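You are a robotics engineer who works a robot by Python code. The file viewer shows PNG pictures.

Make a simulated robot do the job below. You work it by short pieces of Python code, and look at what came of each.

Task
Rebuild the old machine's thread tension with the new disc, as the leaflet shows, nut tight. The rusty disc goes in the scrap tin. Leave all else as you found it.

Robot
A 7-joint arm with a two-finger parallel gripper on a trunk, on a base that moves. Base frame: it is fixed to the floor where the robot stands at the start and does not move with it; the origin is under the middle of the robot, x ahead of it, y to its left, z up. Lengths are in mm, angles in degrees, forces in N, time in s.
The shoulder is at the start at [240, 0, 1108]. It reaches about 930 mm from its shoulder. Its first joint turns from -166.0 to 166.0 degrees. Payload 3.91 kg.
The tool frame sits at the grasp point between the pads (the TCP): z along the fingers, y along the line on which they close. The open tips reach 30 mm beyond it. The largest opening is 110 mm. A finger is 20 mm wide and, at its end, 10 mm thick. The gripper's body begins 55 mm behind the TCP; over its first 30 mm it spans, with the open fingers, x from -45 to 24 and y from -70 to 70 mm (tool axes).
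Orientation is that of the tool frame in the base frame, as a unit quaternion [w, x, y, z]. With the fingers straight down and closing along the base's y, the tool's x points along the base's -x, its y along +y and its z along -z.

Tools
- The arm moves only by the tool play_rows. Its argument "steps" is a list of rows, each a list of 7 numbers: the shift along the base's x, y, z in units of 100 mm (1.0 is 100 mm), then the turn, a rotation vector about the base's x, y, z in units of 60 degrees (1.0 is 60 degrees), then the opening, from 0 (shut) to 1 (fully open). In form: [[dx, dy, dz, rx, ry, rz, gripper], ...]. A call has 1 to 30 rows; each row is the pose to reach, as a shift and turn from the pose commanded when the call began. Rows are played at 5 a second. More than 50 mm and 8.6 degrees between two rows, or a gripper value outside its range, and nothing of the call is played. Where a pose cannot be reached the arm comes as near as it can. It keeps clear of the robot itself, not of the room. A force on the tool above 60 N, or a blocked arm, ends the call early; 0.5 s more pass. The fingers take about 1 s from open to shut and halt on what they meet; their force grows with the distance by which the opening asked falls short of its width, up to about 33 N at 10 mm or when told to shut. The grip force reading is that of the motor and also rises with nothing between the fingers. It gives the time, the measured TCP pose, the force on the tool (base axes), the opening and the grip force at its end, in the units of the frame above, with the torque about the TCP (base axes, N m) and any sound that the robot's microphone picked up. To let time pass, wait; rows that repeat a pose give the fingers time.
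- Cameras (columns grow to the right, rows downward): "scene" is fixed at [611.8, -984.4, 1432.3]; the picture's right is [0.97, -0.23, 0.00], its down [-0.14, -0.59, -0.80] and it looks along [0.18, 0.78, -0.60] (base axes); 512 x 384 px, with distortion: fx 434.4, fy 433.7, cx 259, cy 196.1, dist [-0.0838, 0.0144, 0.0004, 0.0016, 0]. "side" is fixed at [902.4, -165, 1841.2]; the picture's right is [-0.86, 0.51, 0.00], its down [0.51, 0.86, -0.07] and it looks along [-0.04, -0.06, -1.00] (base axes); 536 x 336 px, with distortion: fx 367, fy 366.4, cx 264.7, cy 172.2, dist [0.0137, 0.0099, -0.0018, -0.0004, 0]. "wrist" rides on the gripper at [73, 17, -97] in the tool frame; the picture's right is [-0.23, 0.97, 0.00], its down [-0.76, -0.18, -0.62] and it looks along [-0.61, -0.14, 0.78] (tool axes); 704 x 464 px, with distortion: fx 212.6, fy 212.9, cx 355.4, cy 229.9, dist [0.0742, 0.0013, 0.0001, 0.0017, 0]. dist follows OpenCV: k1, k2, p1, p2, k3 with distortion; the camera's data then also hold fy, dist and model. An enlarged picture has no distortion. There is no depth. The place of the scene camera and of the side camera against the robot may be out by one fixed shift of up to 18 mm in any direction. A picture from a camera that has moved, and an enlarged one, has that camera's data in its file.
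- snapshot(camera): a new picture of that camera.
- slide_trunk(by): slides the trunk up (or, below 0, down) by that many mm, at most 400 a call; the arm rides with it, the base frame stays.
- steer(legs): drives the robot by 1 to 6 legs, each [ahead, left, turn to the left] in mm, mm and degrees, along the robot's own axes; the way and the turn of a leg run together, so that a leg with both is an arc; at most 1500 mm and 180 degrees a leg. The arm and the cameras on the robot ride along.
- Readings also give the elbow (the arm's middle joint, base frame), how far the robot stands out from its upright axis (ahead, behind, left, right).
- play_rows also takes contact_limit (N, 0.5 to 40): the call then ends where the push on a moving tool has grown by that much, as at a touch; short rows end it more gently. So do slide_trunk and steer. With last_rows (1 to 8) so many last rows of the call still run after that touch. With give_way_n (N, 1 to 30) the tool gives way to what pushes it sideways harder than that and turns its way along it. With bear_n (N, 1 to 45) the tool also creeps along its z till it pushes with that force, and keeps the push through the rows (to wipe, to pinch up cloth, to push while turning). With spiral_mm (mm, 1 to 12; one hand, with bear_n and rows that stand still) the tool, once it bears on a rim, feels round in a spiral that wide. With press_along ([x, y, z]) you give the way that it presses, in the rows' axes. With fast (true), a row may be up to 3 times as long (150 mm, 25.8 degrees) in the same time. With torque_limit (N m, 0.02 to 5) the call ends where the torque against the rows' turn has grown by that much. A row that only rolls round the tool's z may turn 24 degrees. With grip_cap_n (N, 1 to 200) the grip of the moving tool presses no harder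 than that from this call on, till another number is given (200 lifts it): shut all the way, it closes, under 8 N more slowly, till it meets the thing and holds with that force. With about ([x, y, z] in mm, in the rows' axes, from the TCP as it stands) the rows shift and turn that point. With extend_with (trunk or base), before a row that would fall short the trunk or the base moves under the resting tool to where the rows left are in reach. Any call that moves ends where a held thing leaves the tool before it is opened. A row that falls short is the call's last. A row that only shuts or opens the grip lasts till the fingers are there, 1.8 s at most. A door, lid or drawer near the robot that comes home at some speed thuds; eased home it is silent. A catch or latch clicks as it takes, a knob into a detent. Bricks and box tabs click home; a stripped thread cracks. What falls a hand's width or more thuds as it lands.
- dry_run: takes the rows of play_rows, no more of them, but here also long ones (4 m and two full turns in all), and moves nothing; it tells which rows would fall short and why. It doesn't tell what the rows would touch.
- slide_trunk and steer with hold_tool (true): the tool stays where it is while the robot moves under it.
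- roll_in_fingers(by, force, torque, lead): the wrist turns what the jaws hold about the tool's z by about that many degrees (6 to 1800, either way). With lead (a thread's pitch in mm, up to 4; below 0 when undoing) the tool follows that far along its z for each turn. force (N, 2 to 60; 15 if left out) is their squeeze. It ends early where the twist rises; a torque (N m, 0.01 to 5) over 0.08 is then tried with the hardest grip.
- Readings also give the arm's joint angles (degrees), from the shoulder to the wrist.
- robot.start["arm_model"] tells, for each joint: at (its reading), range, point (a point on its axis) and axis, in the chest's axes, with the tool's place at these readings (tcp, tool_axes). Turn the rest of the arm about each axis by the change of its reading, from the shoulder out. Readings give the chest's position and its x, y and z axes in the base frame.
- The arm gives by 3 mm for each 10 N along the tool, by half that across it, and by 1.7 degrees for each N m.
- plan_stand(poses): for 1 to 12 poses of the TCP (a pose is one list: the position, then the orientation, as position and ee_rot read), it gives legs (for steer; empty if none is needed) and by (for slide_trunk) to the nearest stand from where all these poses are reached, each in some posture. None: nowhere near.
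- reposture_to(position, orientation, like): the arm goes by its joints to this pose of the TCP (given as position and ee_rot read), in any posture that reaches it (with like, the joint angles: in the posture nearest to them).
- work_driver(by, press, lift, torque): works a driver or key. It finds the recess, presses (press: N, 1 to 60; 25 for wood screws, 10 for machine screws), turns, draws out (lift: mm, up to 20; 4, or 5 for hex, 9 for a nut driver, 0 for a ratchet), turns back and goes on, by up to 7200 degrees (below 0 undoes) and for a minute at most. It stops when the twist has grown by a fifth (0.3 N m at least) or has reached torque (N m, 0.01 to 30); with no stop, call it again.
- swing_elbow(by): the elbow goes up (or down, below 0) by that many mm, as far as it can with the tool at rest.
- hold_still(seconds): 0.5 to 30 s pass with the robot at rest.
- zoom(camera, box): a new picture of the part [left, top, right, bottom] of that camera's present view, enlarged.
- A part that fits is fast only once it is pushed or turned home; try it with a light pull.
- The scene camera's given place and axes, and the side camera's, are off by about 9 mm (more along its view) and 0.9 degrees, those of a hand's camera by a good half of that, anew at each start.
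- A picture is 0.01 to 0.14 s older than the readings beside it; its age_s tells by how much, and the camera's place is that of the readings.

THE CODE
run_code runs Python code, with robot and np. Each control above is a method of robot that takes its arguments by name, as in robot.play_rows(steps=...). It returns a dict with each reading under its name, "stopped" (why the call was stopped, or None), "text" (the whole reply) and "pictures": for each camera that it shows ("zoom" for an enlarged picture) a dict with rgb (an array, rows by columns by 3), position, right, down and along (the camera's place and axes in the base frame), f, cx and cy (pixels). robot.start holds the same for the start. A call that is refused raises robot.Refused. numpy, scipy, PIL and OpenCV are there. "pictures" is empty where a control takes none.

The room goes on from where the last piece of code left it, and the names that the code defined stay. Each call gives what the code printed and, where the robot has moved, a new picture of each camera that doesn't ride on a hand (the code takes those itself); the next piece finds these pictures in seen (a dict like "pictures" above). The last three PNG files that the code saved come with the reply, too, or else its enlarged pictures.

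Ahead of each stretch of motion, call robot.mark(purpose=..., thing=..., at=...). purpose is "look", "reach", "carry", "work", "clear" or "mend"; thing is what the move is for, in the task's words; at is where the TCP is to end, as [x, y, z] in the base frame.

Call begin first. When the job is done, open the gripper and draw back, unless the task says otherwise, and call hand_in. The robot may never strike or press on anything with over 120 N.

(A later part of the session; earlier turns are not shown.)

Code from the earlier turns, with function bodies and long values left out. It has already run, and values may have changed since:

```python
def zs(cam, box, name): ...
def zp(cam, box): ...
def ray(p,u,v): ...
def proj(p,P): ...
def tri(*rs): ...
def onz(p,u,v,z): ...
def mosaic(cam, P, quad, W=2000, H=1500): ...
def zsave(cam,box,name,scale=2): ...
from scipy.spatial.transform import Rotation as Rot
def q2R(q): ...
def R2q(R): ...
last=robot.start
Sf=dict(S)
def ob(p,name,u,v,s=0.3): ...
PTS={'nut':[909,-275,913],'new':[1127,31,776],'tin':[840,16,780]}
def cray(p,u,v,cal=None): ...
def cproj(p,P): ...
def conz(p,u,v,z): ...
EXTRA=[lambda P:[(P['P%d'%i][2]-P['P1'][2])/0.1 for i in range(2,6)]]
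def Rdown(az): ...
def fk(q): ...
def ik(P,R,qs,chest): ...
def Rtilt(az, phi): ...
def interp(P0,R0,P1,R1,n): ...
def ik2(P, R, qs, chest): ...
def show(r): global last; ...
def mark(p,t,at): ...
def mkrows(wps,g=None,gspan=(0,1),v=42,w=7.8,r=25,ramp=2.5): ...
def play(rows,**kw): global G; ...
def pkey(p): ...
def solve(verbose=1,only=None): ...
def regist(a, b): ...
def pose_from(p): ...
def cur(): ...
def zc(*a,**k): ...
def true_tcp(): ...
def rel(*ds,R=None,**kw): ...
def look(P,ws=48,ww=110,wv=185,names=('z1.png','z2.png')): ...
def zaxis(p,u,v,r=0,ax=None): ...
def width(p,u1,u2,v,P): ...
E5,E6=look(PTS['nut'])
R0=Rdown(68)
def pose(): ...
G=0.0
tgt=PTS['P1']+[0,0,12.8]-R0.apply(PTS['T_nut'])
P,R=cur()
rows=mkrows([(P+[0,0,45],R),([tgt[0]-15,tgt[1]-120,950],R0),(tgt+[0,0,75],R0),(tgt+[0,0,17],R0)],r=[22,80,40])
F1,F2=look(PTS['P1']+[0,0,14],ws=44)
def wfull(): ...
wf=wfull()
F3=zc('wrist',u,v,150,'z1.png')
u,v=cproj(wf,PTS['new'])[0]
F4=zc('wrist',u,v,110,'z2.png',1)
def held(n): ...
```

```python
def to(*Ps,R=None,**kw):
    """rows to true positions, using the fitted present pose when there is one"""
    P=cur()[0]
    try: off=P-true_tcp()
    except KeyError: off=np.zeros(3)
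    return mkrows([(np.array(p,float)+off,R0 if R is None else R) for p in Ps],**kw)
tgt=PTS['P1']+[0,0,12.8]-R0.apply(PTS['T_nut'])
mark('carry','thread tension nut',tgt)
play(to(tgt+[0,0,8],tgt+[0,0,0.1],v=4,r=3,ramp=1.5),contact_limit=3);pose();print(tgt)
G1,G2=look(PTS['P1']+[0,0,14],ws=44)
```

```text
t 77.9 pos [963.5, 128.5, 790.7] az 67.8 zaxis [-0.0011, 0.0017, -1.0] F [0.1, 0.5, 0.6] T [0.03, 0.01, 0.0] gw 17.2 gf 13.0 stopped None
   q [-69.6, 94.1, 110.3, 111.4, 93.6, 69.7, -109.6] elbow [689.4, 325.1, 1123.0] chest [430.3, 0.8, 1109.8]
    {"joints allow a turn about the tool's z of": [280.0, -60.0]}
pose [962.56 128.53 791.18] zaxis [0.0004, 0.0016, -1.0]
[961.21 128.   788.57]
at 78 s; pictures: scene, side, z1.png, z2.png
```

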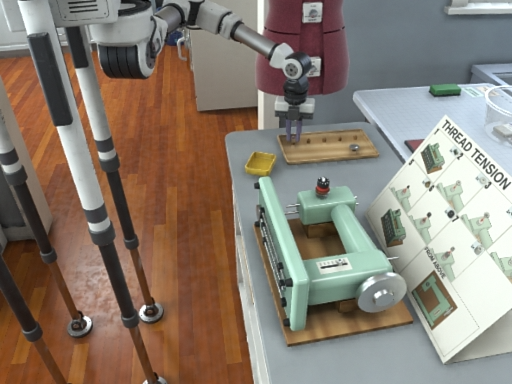

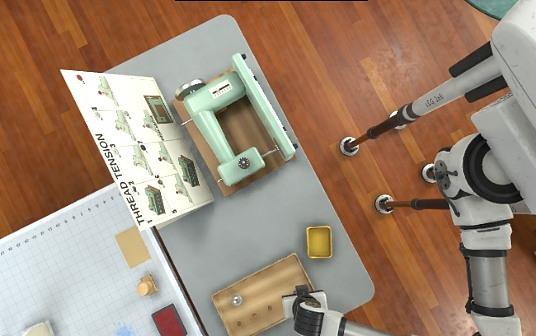

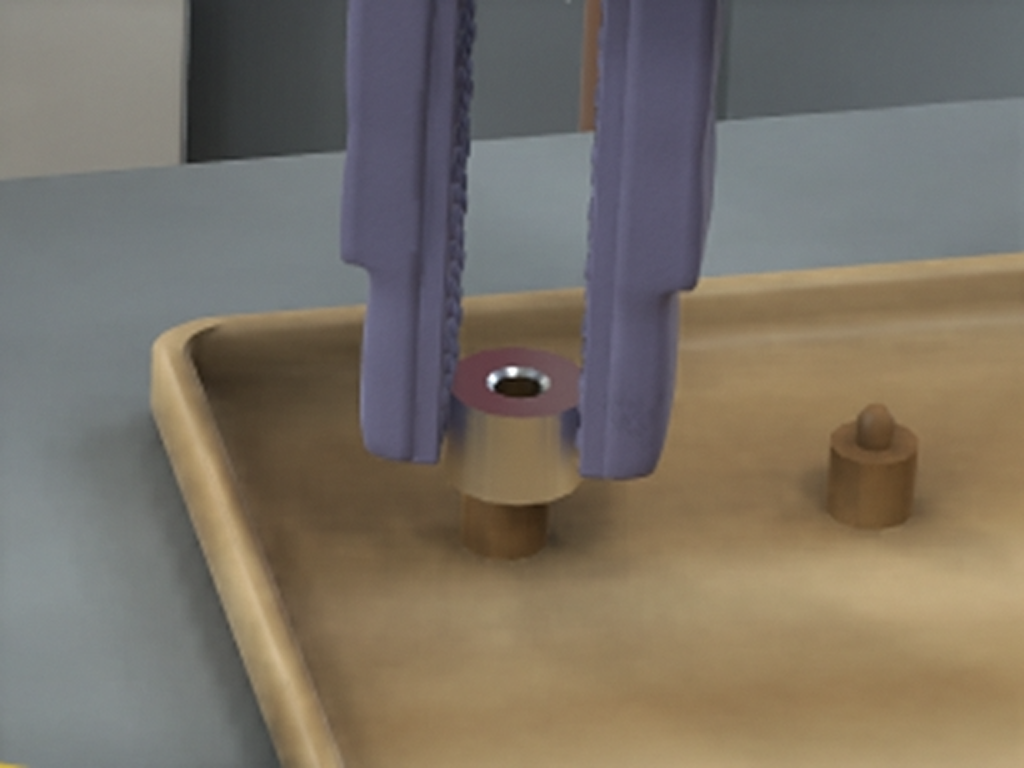

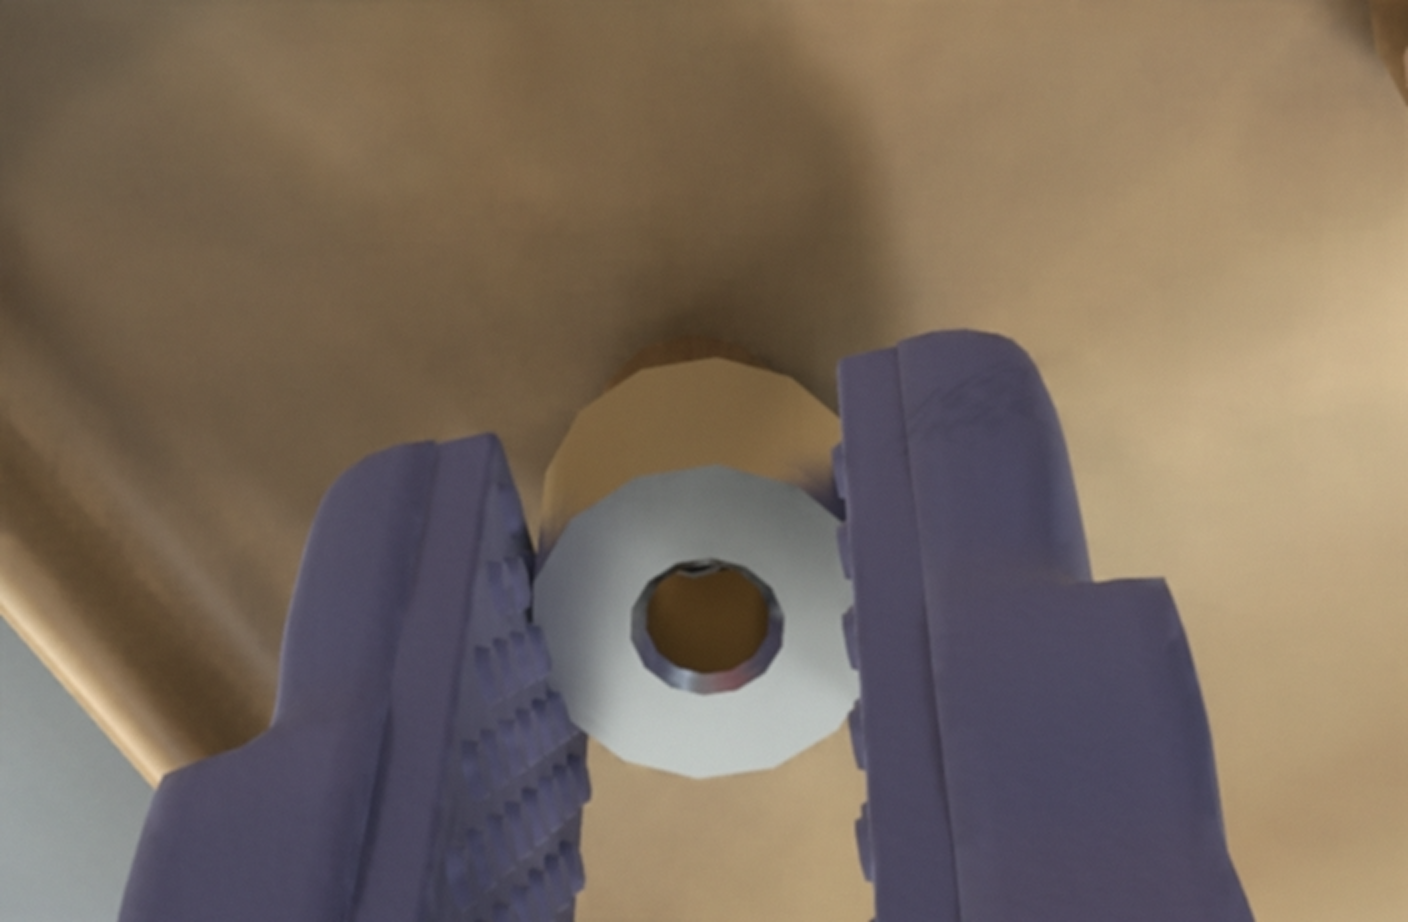

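```python
print('nut top',zaxis(G1,518.5,381,0,PTS['P1']),'seated would be',PTS['P1'][2]+12.8)
wf=wfull();u,v=cproj(wf,(PTS['P2']+PTS['P3'])/2)[0]
G3=zc('wrist',u,v,150,'z1.png',1)
print(pose_from(G3)[0],pose_from(G2)[0],cur()[0])
```

```text
nut top 767.08 seated would be 766.2726468185501
[962.56 128.53 791.18] [962.56 128.53 791.18] [962.56 128.53 791.18]
at 78 s; pictures: z1.png
```

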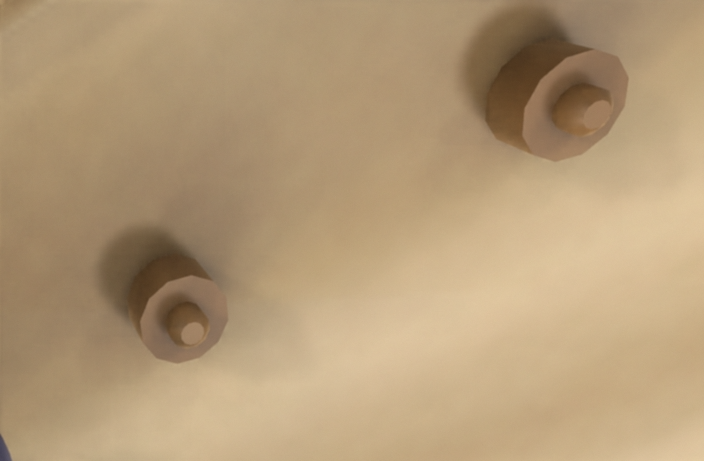

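```python
ob(G1,('pad',-1,-1),439,464,.2);ob(G1,('pad',-1,1),580,475,.2);ob(G1,'T_nut',518.5,381,.2)
ob(G3,'P2',184,319,.2);ob(G3,'P3',575.5,104.5,.25)
solve(only=['P1','nut'])
print('true',true_tcp(),'cmd',tgt+[0,0,.1])
CMD=[(tgt+[0,0,.1]+true_tcp())/2,R0]
_play=play
def play(rows,**kw):
    r=_play(rows,**kw)
    if r['stopped'] is None and 'bear_n' not in kw:
        CMD[0]=CMD[0]+np.array(rows[-1][:3])*100;CMD[1]=Rot.from_rotvec(np.radians(np.array(rows[-1][3:6])*60))*CMD[1]
    else: CMD[0]=cur()[0]
    print('cmd',CMD[0],end=' ');pose()
    return r
def go(*wps,g0=None,**kw):
    """rows from the commanded pose to absolute targets; a waypoint is P or (P,R)"""
    global cur,G
    c=cur;cur=lambda:(CMD[0].copy(),CMD[1]);Gs=G
    if g0 is not None:G=g0/110
    try: return mkrows([w if isinstance(w,tuple) else (w,R0) for w in wps],**kw)
    finally: cur=c;G=Gs
def grip(mm,**kw): return play([[0,0,0,0,0,0,mm/110]],**kw)
def stud(z): return np.array([PTS['nut'][0],PTS['nut'][1],z])
up=lambda h:np.array([0,0,float(h)])
def tray_to_stud(z,**kw):
    P=CMD[0]
    return go(P+up(85),np.array([P[0]-15-(P[0]-960)*.3,P[1]-130,960]),stud(985),stud(z),r=[45,80,35],**kw)
def stud_to_tray(T,**kw):
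    P=CMD[0]
    return go(np.array([P[0],P[1],985]),np.array([T[0]-15-(T[0]-960)*.3,T[1]-130,955]),T+up(65),T,r=[30,80,35],**kw)
mark('clear','thread tension nut',CMD[0])
grip(36)
mark('reach','tension dial',stud(913))
play(tray_to_stud(913))
H1,H2=look(stud(885))
H3=zc('scene',*cproj(Sf,PTS['P1'])[0],44,'z3.png',1)
```

```text
cost 26.2
nut [ 910.47 -268.94  903.42] [0.25 0.26 0.42]
P1 [961.44 128.5  754.28] [0.36 0.39 0.49]
[962.56 128.53 791.18  17.2 ] [-0.24 -0.66 -0.81 -0.01  0.01 -0.01 -0.  ]
true [962.33 127.87 790.37] cmd [961.21 128.   788.67]
t 78.7 pos [963.6, 128.4, 790.6] az 67.8 zaxis [-0.0011, 0.0017, -1.0] F [-0.5, -0.5, -0.6] T [0.03, 0.01, -0.01] gw 36.1 gf 0.0 stopped None
   q [-69.6, 94.1, 110.3, 111.4, 93.6, 69.7, -109.6] elbow [689.4, 325.1, 1123.0] chest [430.3, 0.8, 1109.8]
    {'mean force': [-0.1, 0.26, -0.17], "joints allow a turn about the tool's z of": [280.0, -60.0]}
cmd [961.77 127.94 789.52] pose [962.55 128.43 791.19] zaxis [0.0003, 0.0016, -1.0]
t 82.3 pos [910.5, -268.6, 912.7] az 68.0 zaxis [-0.0022, 0.0033, -1.0] F [-0.2, 0.5, -1.0] T [0.03, 0.03, 0.04] gw 36.1 gf 0.1 stopped None
   q [-19.0, 106.8, 100.4, 111.1, 77.5, 74.8, -156.8] elbow [869.8, 80.9, 1206.0] chest [430.6, -0.5, 1108.2]
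    {"joints allow a turn about the tool's z of": [330.0, -20.0]}
cmd [ 910.47 -268.94  913.  ] pose [ 910.75 -268.33  912.36] zaxis [-0.0018, 0.002, -1.0]
at 82 s; pictures: scene, side, z1.png, z2.png, z3.png
```

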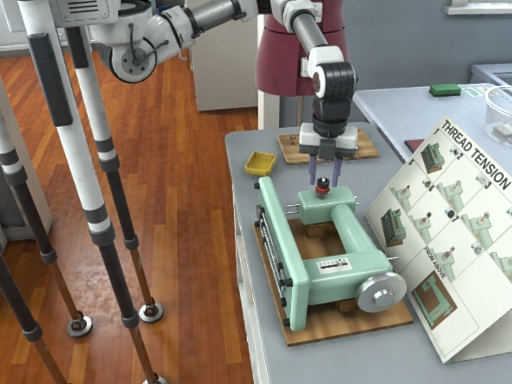

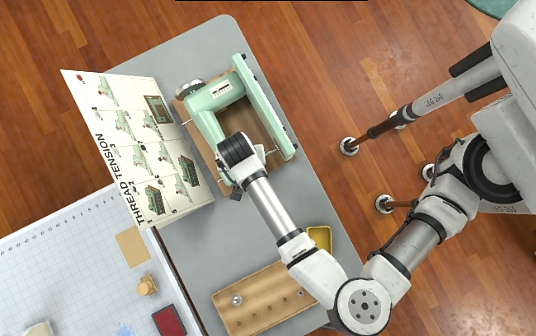

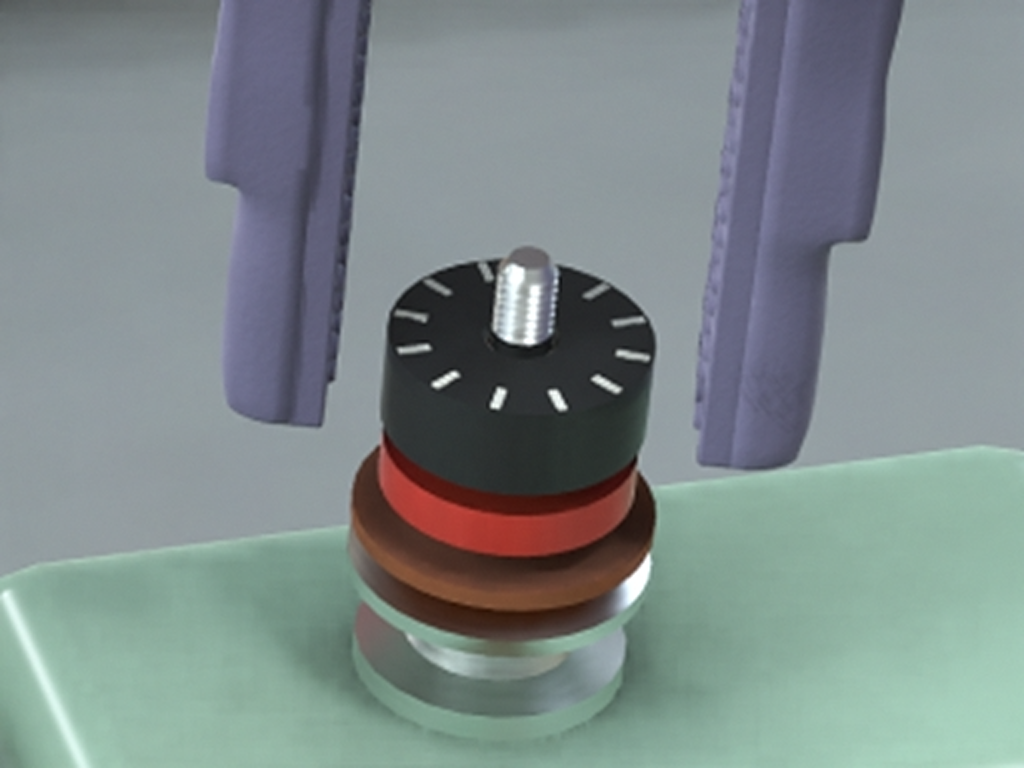

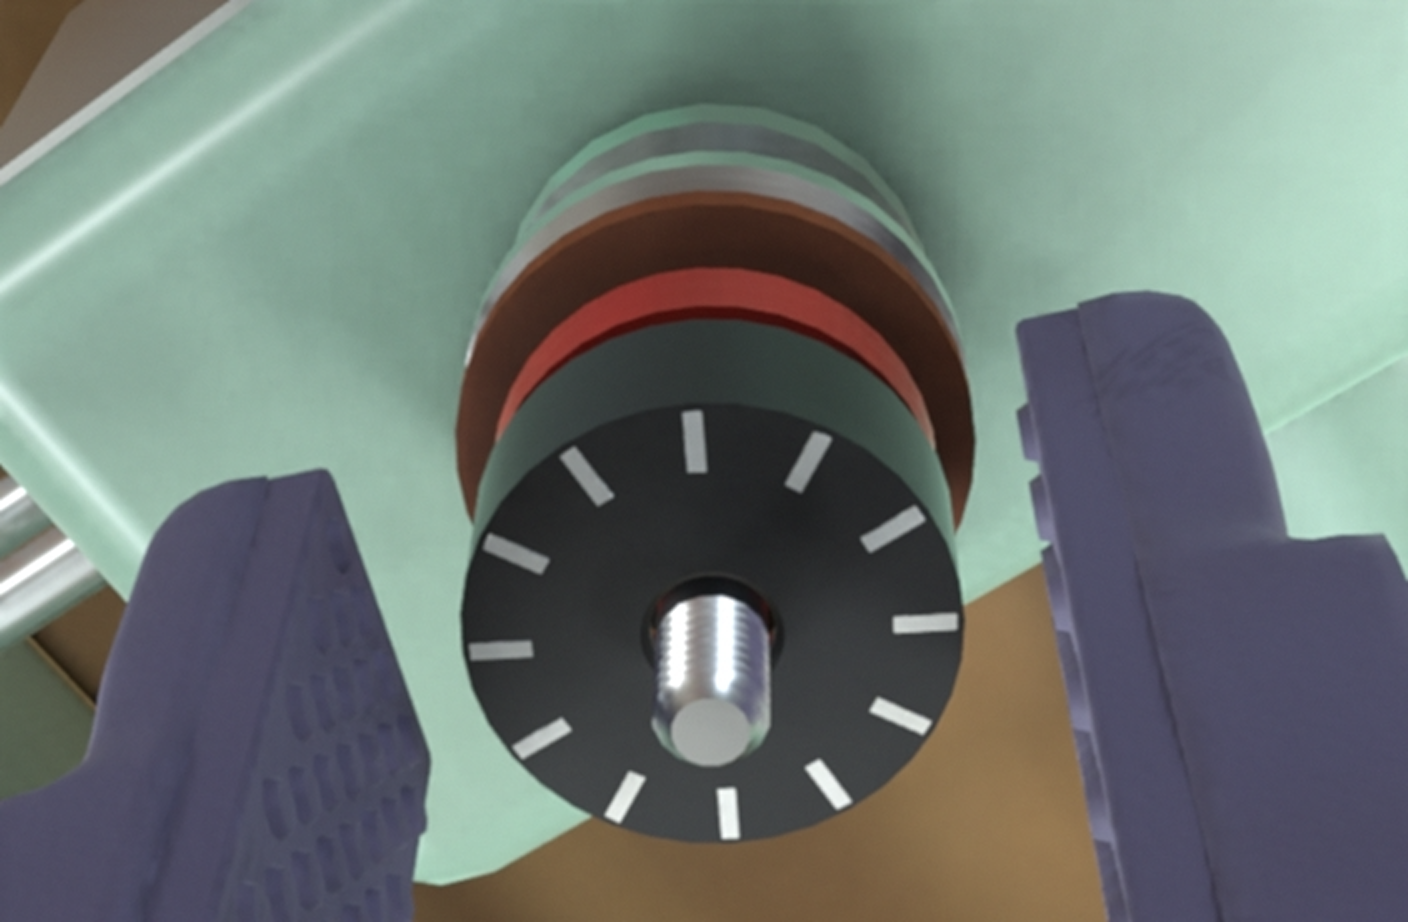

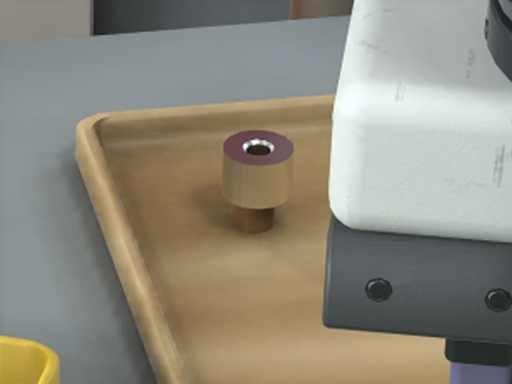

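```python
PTS['tip']=stud(900.3)
EXTRA.append(lambda P:(P['tip'][:2]-P['nut'][:2])/0.08)
def pads(s=None,w=None,sl=None,sr=None,wl=None,wr=None,sg=.15):
    if s is not None: ob(s,('pad',-1,-1),*sl,sg);ob(s,('pad',-1,1),*sr,sg)
    if w is not None: ob(w,('pad',1,-1),*wl,.1);ob(w,('pad',1,1),*wr,.1)
pads(H1,H2,(323,427),(698,464),(327,467),(1016,321))
ob(H1,'tip',530,258,.12);ob(H2,'tip',710,732,.1)
solve(only=['tip'])
e=PTS['tip']-true_tcp();print(e)
assert np.abs(e[:2]).max()<0.9
mark('reach','tension dial',stud(913))
grip(0,grip_cap_n=8)
H4,H5=look(stud(885))
```

```text
cost 28.3
tip [ 910.46 -268.94  899.97] [0.22 0.24 0.4 ]
[ 910.75 -268.33  912.36   36.1 ] [ 0.02  0.24  0.63  0.01  0.02 -0.01  0.16]
[ -0.3   -0.85 -13.02]
t 83.7 pos [910.1, -268.4, 914.3] az 67.8 zaxis [-0.0011, 0.0017, -1.0] F [0.4, 0.1, -0.7] T [0.01, 0.0, -0.01] gw 26.3 gf 7.9 stopped None
   q [-19.0, 106.9, 100.3, 111.1, 77.4, 74.8, -156.7] elbow [870.8, 80.5, 1208.7] chest [430.6, -0.5, 1108.2]
    {'mean force': [0.33, -0.06, 0.11], "joints allow a turn about the tool's z of": [330.0, -20.0]}
cmd [ 910.47 -268.94  913.  ] pose [ 910.74 -268.35  914.85] zaxis [-0.0038, 0.0018, -1.0]
at 84 s; pictures: scene, side, z1.png, z2.png
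```

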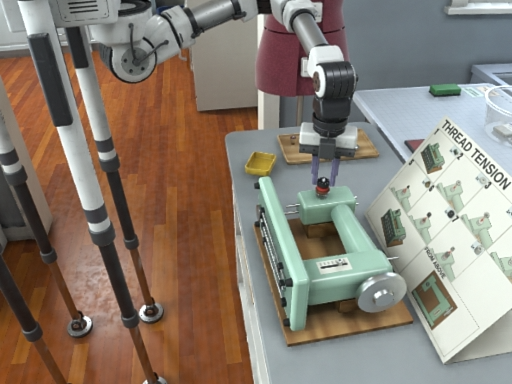

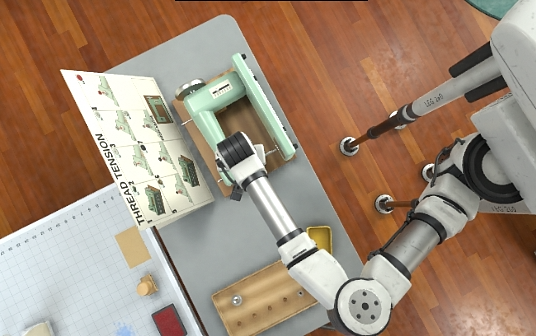

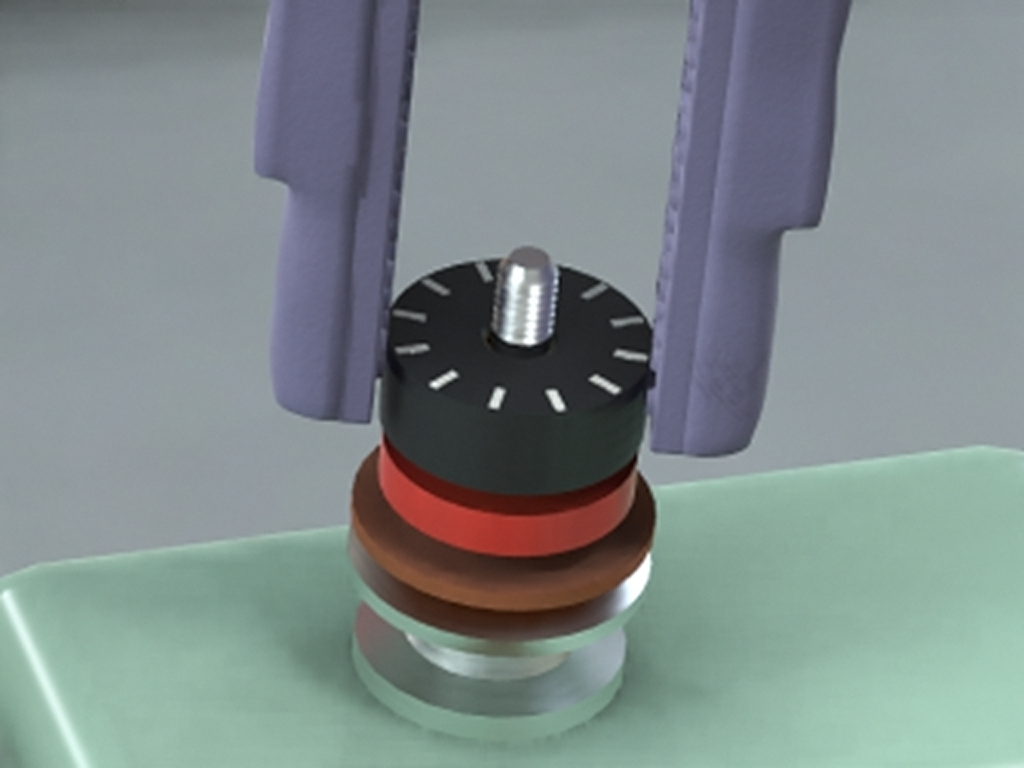

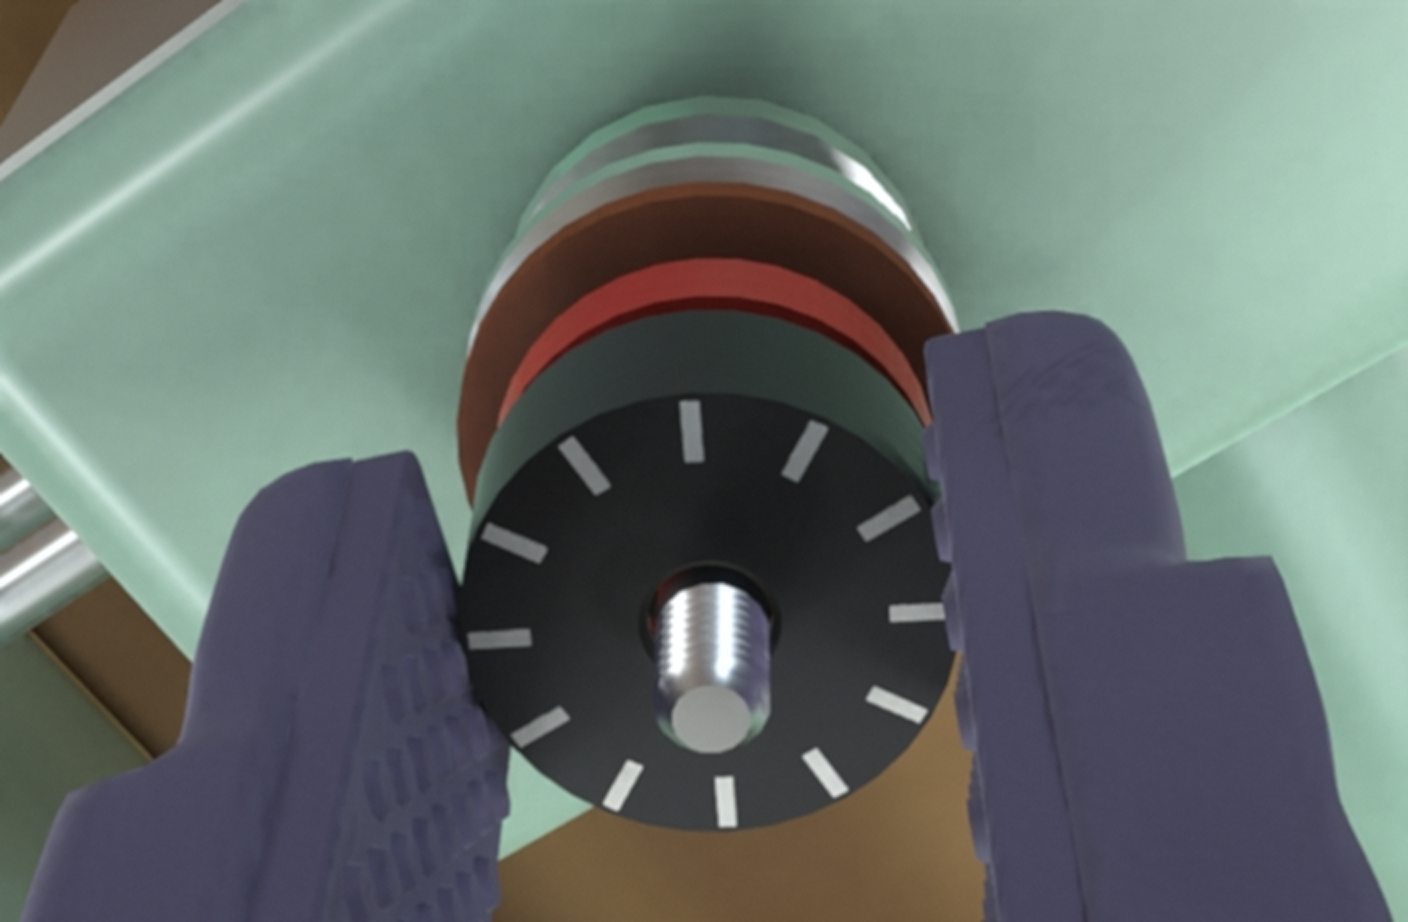

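```python
PTS['T_dial']=np.array([0,0,23.])
pads(H4,H5,(370,423),(651,452),(412,449),(923,339))
ob(H4,'T_dial',519.5,336,.15);ob(H5,'T_dial',709.5,625,.1);ob(H5,'tip',711,719,.1)
solve(only=['tip','T_dial'])
mark('carry','tension dial',PTS['P2']+up(30))
play(go(CMD[0]+up(30),v=9,ramp=2))
H6,H7=look(stud(895))
```

```text
cost 31.1
tip [ 910.45 -269.    900.12] [0.2  0.22 0.39]
T_dial [-0.93 -0.04 23.74] [0.13 0.09 0.35]
[ 910.74 -268.35  914.85   26.3 ] [-0.05  0.14 -0.6   0.01  0.01 -0.01  0.27]
t 85.2 pos [910.7, -268.4, 943.6] az 68.0 zaxis [-0.0011, 0.0017, -1.0] F [0.1, 0.1, 0.9] T [-0.01, -0.05, -0.01] gw 26.5 gf 7.7 stopped None
   q [-19.8, 109.0, 97.3, 110.7, 74.3, 76.9, -155.9] elbow [862.8, 84.7, 1221.4] chest [430.6, -0.5, 1108.2]
    {"joints allow a turn about the tool's z of": [330.0, -20.0]}
cmd [ 910.47 -268.94  943.  ] pose [ 910.59 -268.93  945.42] zaxis [-0.003, 0.0018, -1.0]
at 85 s; pictures: scene, side, z1.png, z2.png
```

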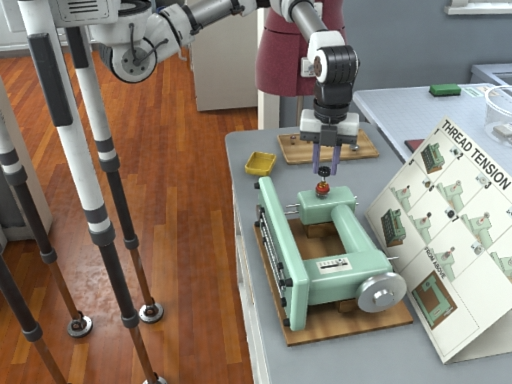

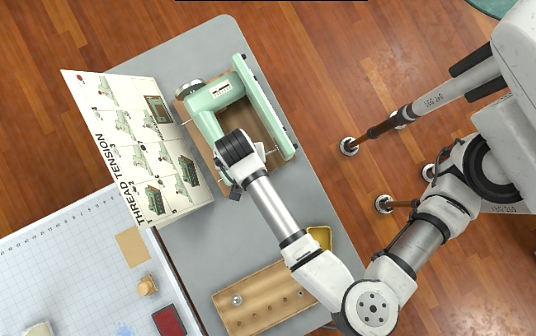

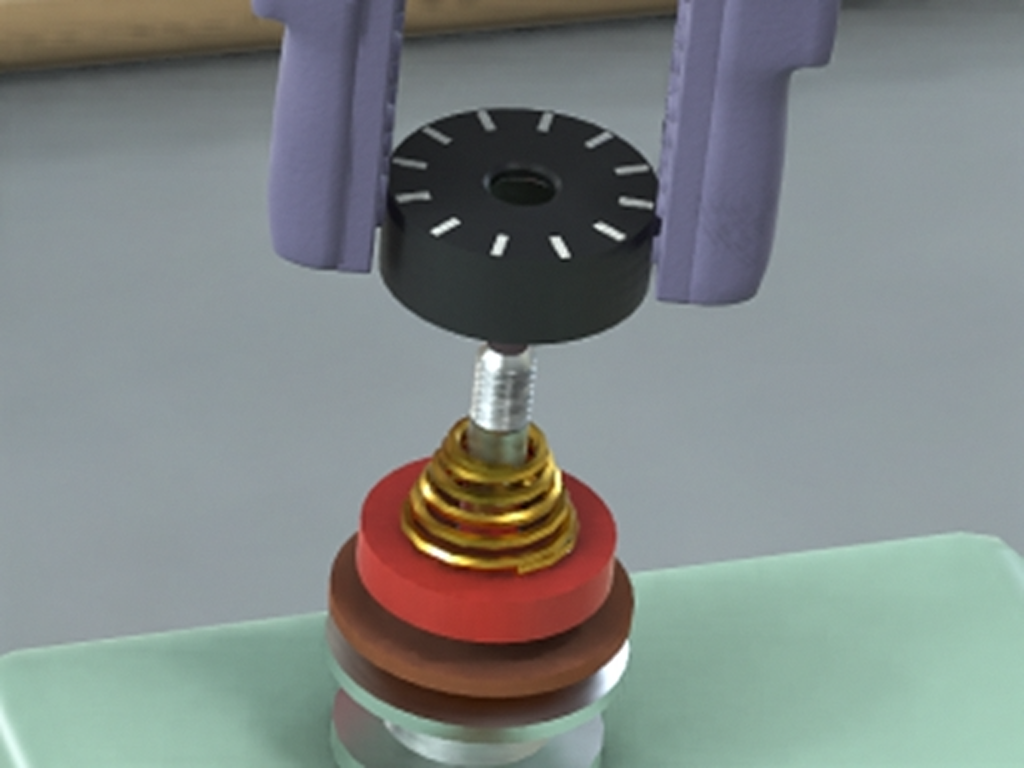

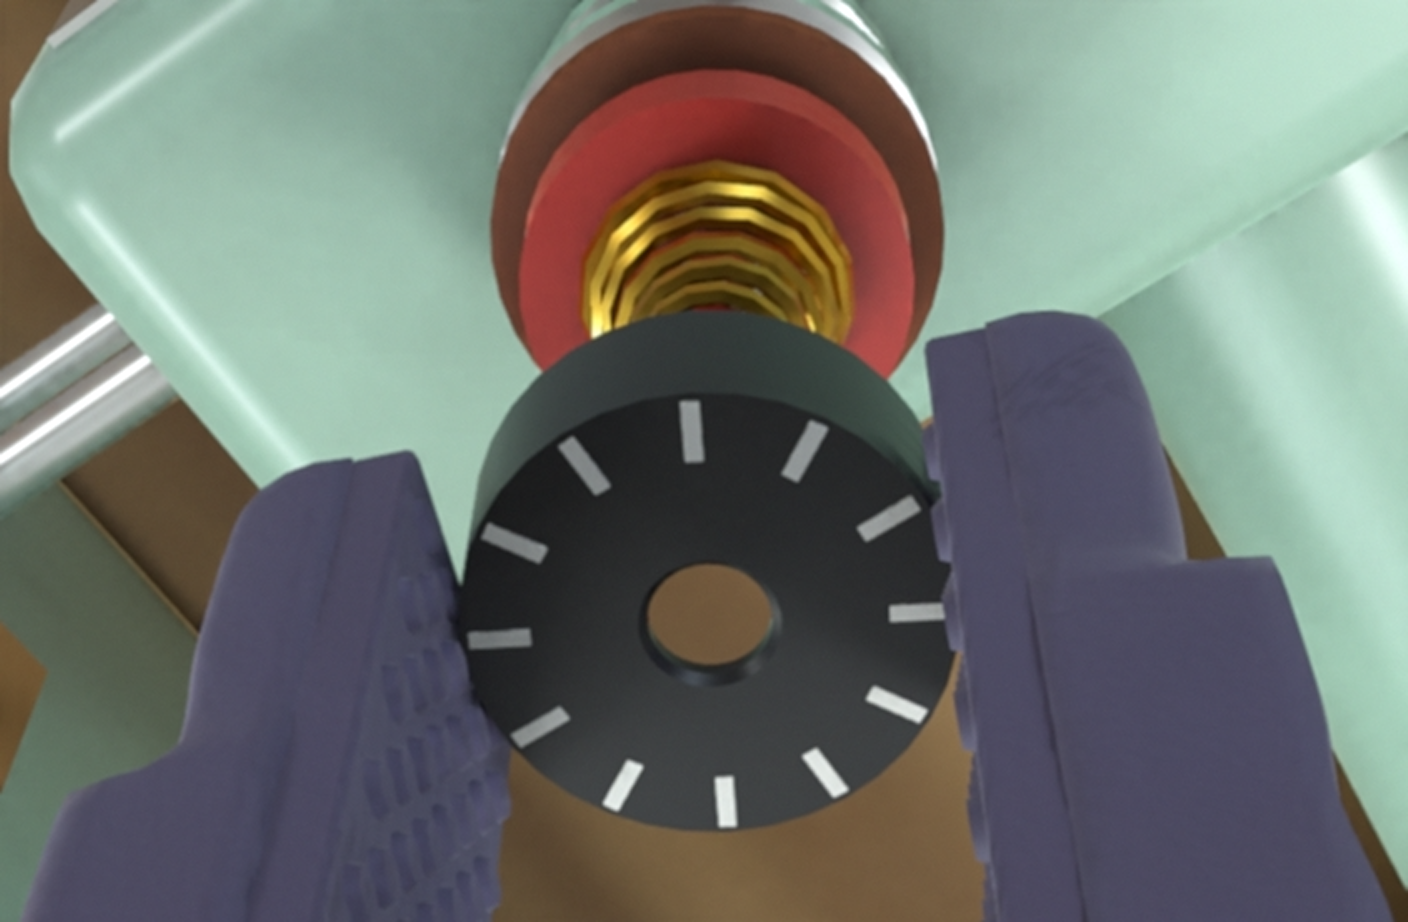

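```python
pads(H6,None,(369,273),(658,302));ob(H6,'T_dial',523,184,.15)
tgt=PTS['P2']+up(2.2)-R0.apply(PTS['T_dial'])
mark('carry','tension dial',tgt)
play(stud_to_tray(tgt+up(14)))
def look_tray(P,Q,ww=230):
    s=zc('scene',*cproj(Sf,P)[0],44,'z1.png')
    w=zc('wrist',*cproj(wfull(),Q)[0],ww,'z2.png')
    return s,w
I1,I2=look_tray(PTS['P2']+up(10),(PTS['P2']+PTS['P3'])/2,170)
```

```text
t 88.6 pos [1011.4, 127.6, 795.9] az 67.8 zaxis [-0.0039, 0.0022, -1.0] F [0.2, 0.9, 0.0] T [-0.01, 0.0, -0.01] gw 26.5 gf 7.8 stopped None
   q [-63.1, 94.2, 109.7, 101.7, 89.7, 70.0, -105.7] elbow [723.2, 307.7, 1122.9] chest [430.6, -0.5, 1108.6]
    {"joints allow a turn about the tool's z of": [270.0, -60.0]}
cmd [1011.7   126.    794.21] pose [1011.02  126.65  794.56] zaxis [-0.0029, 0.001, -1.0]
at 89 s; pictures: scene, side, z1.png, z2.png
```

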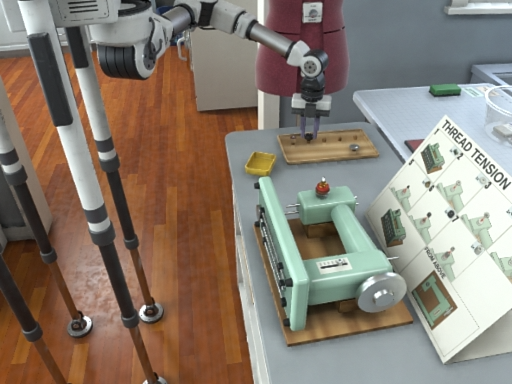

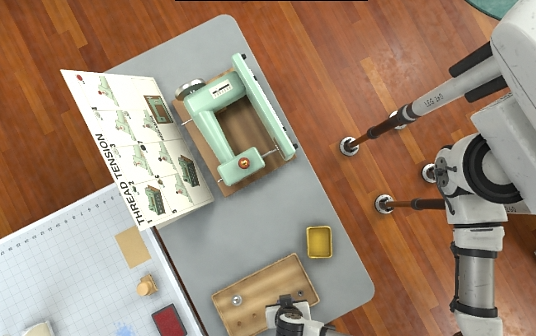

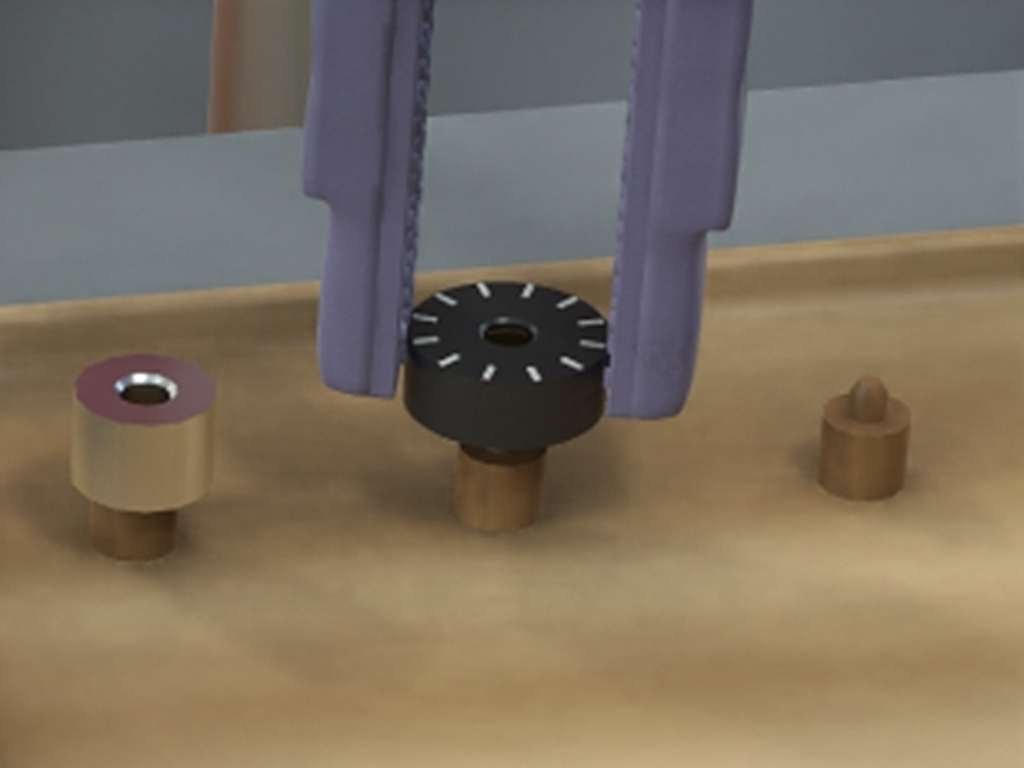

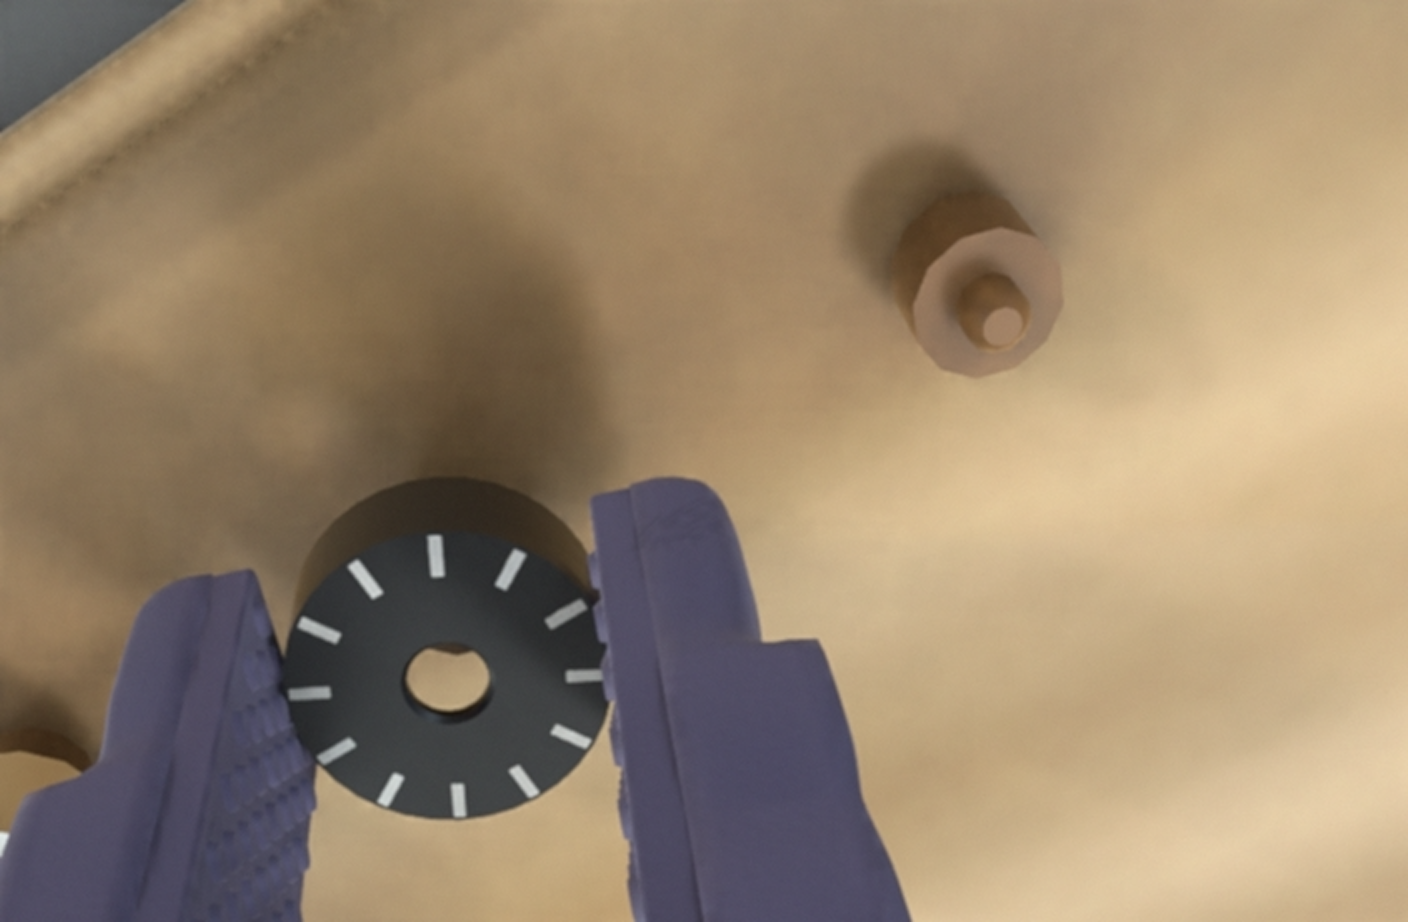

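```python
pads(I1,None,(393,398),(607,416),sg=.2);ob(I1,'T_dial',508.5,331,.2);ob(I1,'P3',867,412.5,.2)
ob(I2,'P3',988,302.5,.15);ob(I2,'T_dial',448,685,.12)
solve(only=['P2','T_dial'])
e=PTS['P2']+up(2.2)-held('T_dial');print(e)
def descend(e,first=5,v=4,lim=3,**kw):
    return play(go(CMD[0]+[e[0],e[1],-first],CMD[0]+e,v=v,r=2,ramp=1.5),contact_limit=lim,**kw)
mark('carry','tension dial',CMD[0]+e)
descend(e)
I3,I4=look(PTS['P2']+up(10),44)
```

```text
cost 36.3
P2 [1011.14  125.18  754.33] [0.3  0.3  0.44]
T_dial [-0.93 -0.05 23.67] [0.09 0.07 0.32]
[1011.02  126.65  794.56   26.5 ] [ 0.4  -0.09 -0.07  0.   -0.01 -0.    0.16]
[  0.18  -0.56 -14.29]
t 89.9 pos [1012.9, 126.2, 780.5] az 67.8 zaxis [-0.0022, 0.0033, -1.0] F [0.2, 0.9, 0.2] T [0.0, 0.01, 0.0] gw 26.5 gf 7.6 stopped None
   q [-62.5, 93.0, 110.9, 100.8, 90.9, 69.1, -105.9] elbow [725.6, 302.7, 1116.5] chest [430.6, -0.5, 1108.6]
    {"joints allow a turn about the tool's z of": [270.0, -70.0]}
cmd [1011.88  125.43  779.91] pose [1012.    126.02  780.39] zaxis [-0.0024, 0.0019, -1.0]
at 90 s; pictures: scene, side, z1.png, z2.png
```

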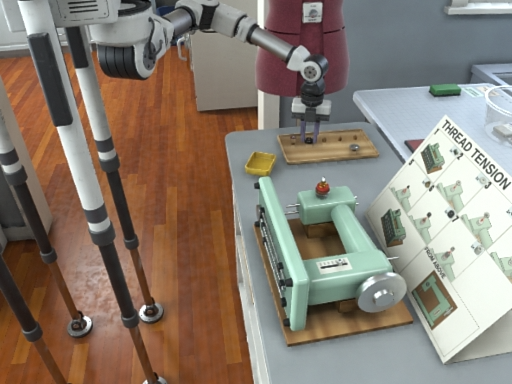

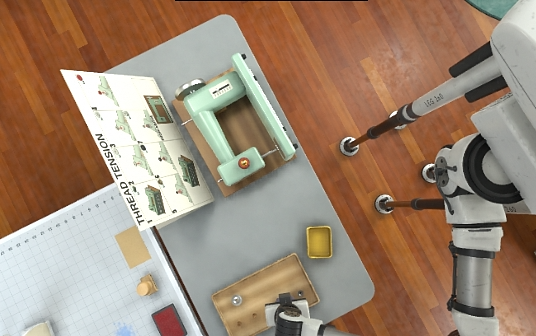

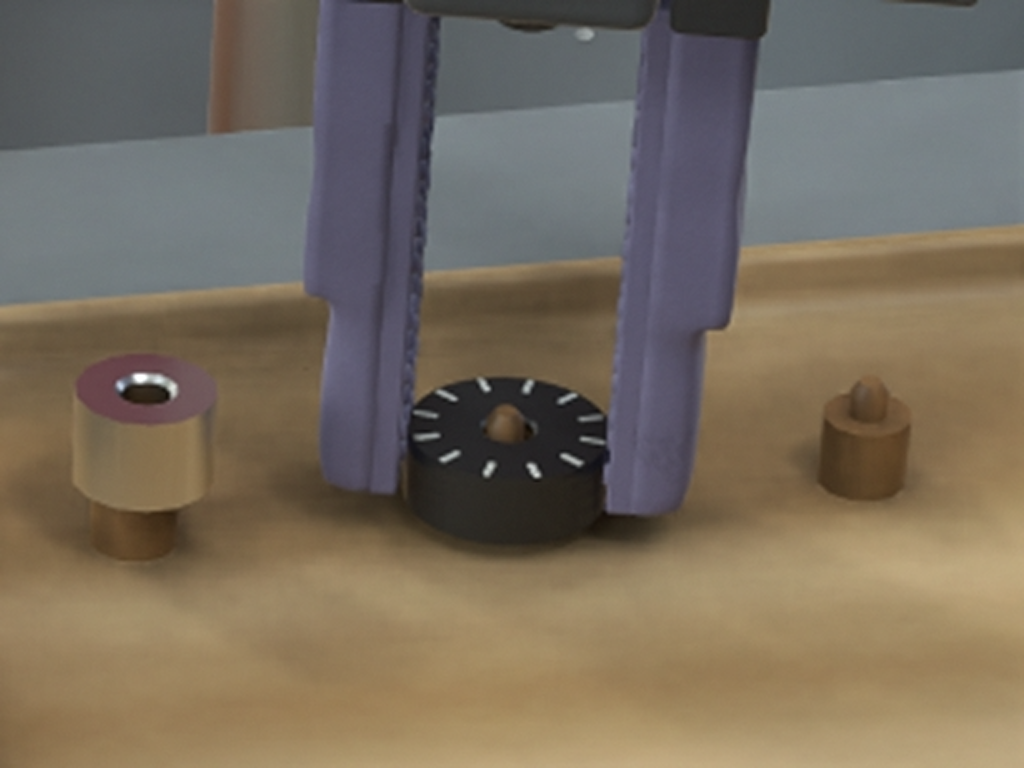

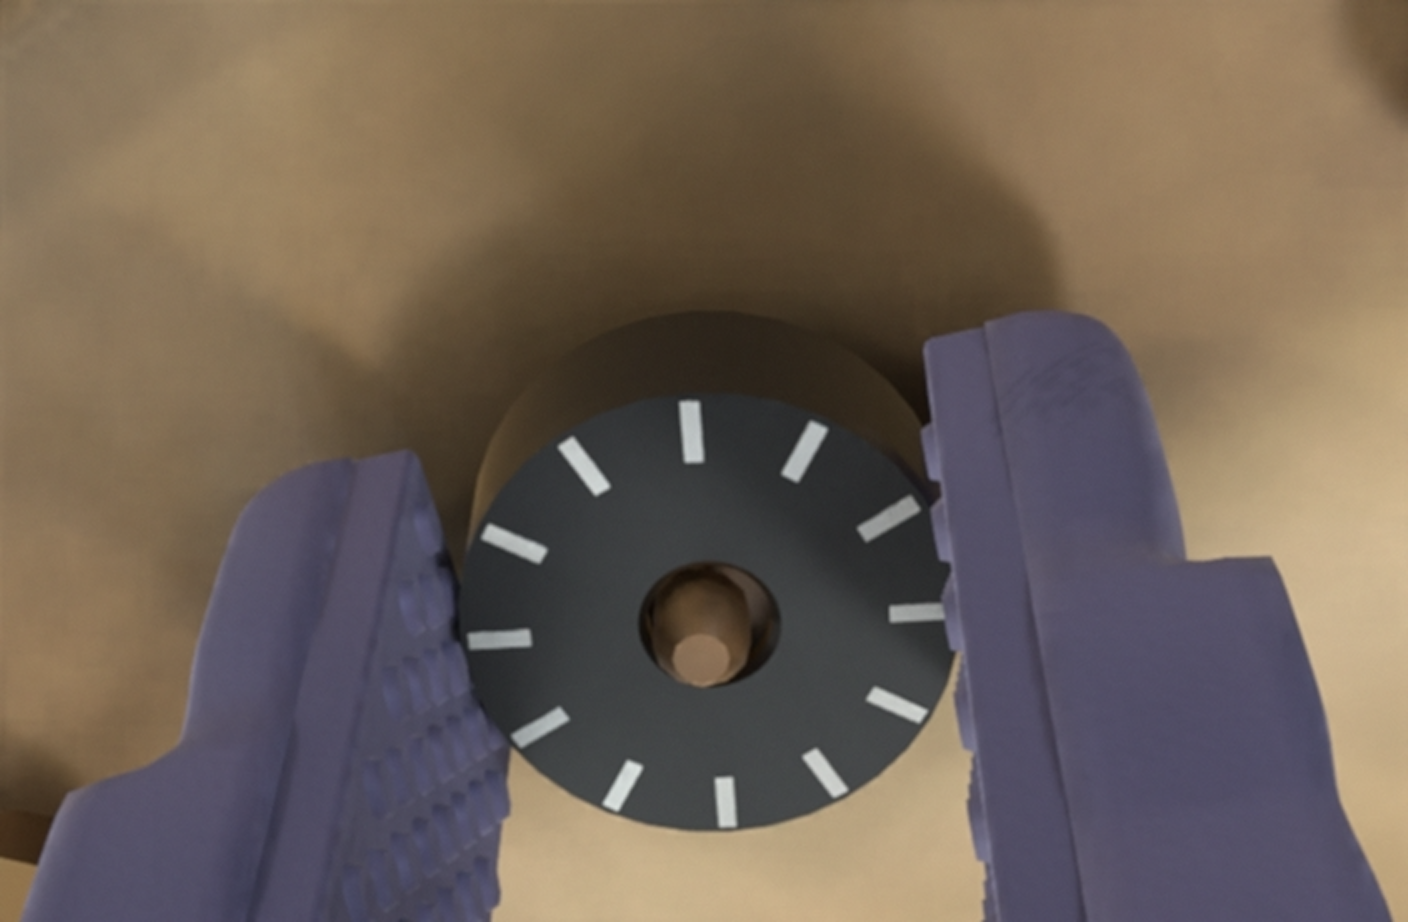

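```python
pads(I3,None,(395,494),(608,512),sg=.2);ob(I3,'T_dial',509,427,.2)
DIAL_CMD=CMD[0].copy()
mark('clear','tension dial',CMD[0])
grip(36)
mark('reach','tension spring',stud(908.3))
rows=tray_to_stud(908.5,g=29,gspan=(.35,.7))
play(rows)
J1,J2=look(stud(882))
```

```text
t 90.7 pos [1013.0, 126.2, 780.4] az 67.8 zaxis [-0.0022, 0.0033, -1.0] F [-0.4, 0.2, 0.0] T [0.01, 0.01, -0.03] gw 36.1 gf 0.0 stopped None
   q [-62.5, 93.0, 110.9, 100.8, 90.9, 69.1, -105.9] elbow [725.6, 302.7, 1116.5] chest [430.6, -0.5, 1108.6]
    {'mean force': [0.25, -0.05, -0.1], "joints allow a turn about the tool's z of": [270.0, -70.0]}
cmd [1011.88  125.43  779.91] pose [1012.11  126.03  780.28] zaxis [-0.0023, 0.002, -1.0]
t 94.5 pos [911.0, -267.1, 909.4] az 68.0 zaxis [-0.0039, 0.0022, -1.0] F [0.1, -1.5, -0.3] T [-0.02, -0.02, 0.02] gw 30.4 gf 0.0 stopped None
   q [-18.8, 107.0, 101.1, 111.1, 77.4, 74.0, -156.8] elbow [870.2, 81.8, 1208.7] chest [430.6, -0.5, 1107.8]
    {"joints allow a turn about the tool's z of": [330.0, -20.0]}
cmd [ 910.52 -268.9   908.5 ] pose [ 910.11 -268.96  910.05] zaxis [-0.0026, 0.001, -1.0]
at 95 s; pictures: scene, side, z1.png, z2.png
```

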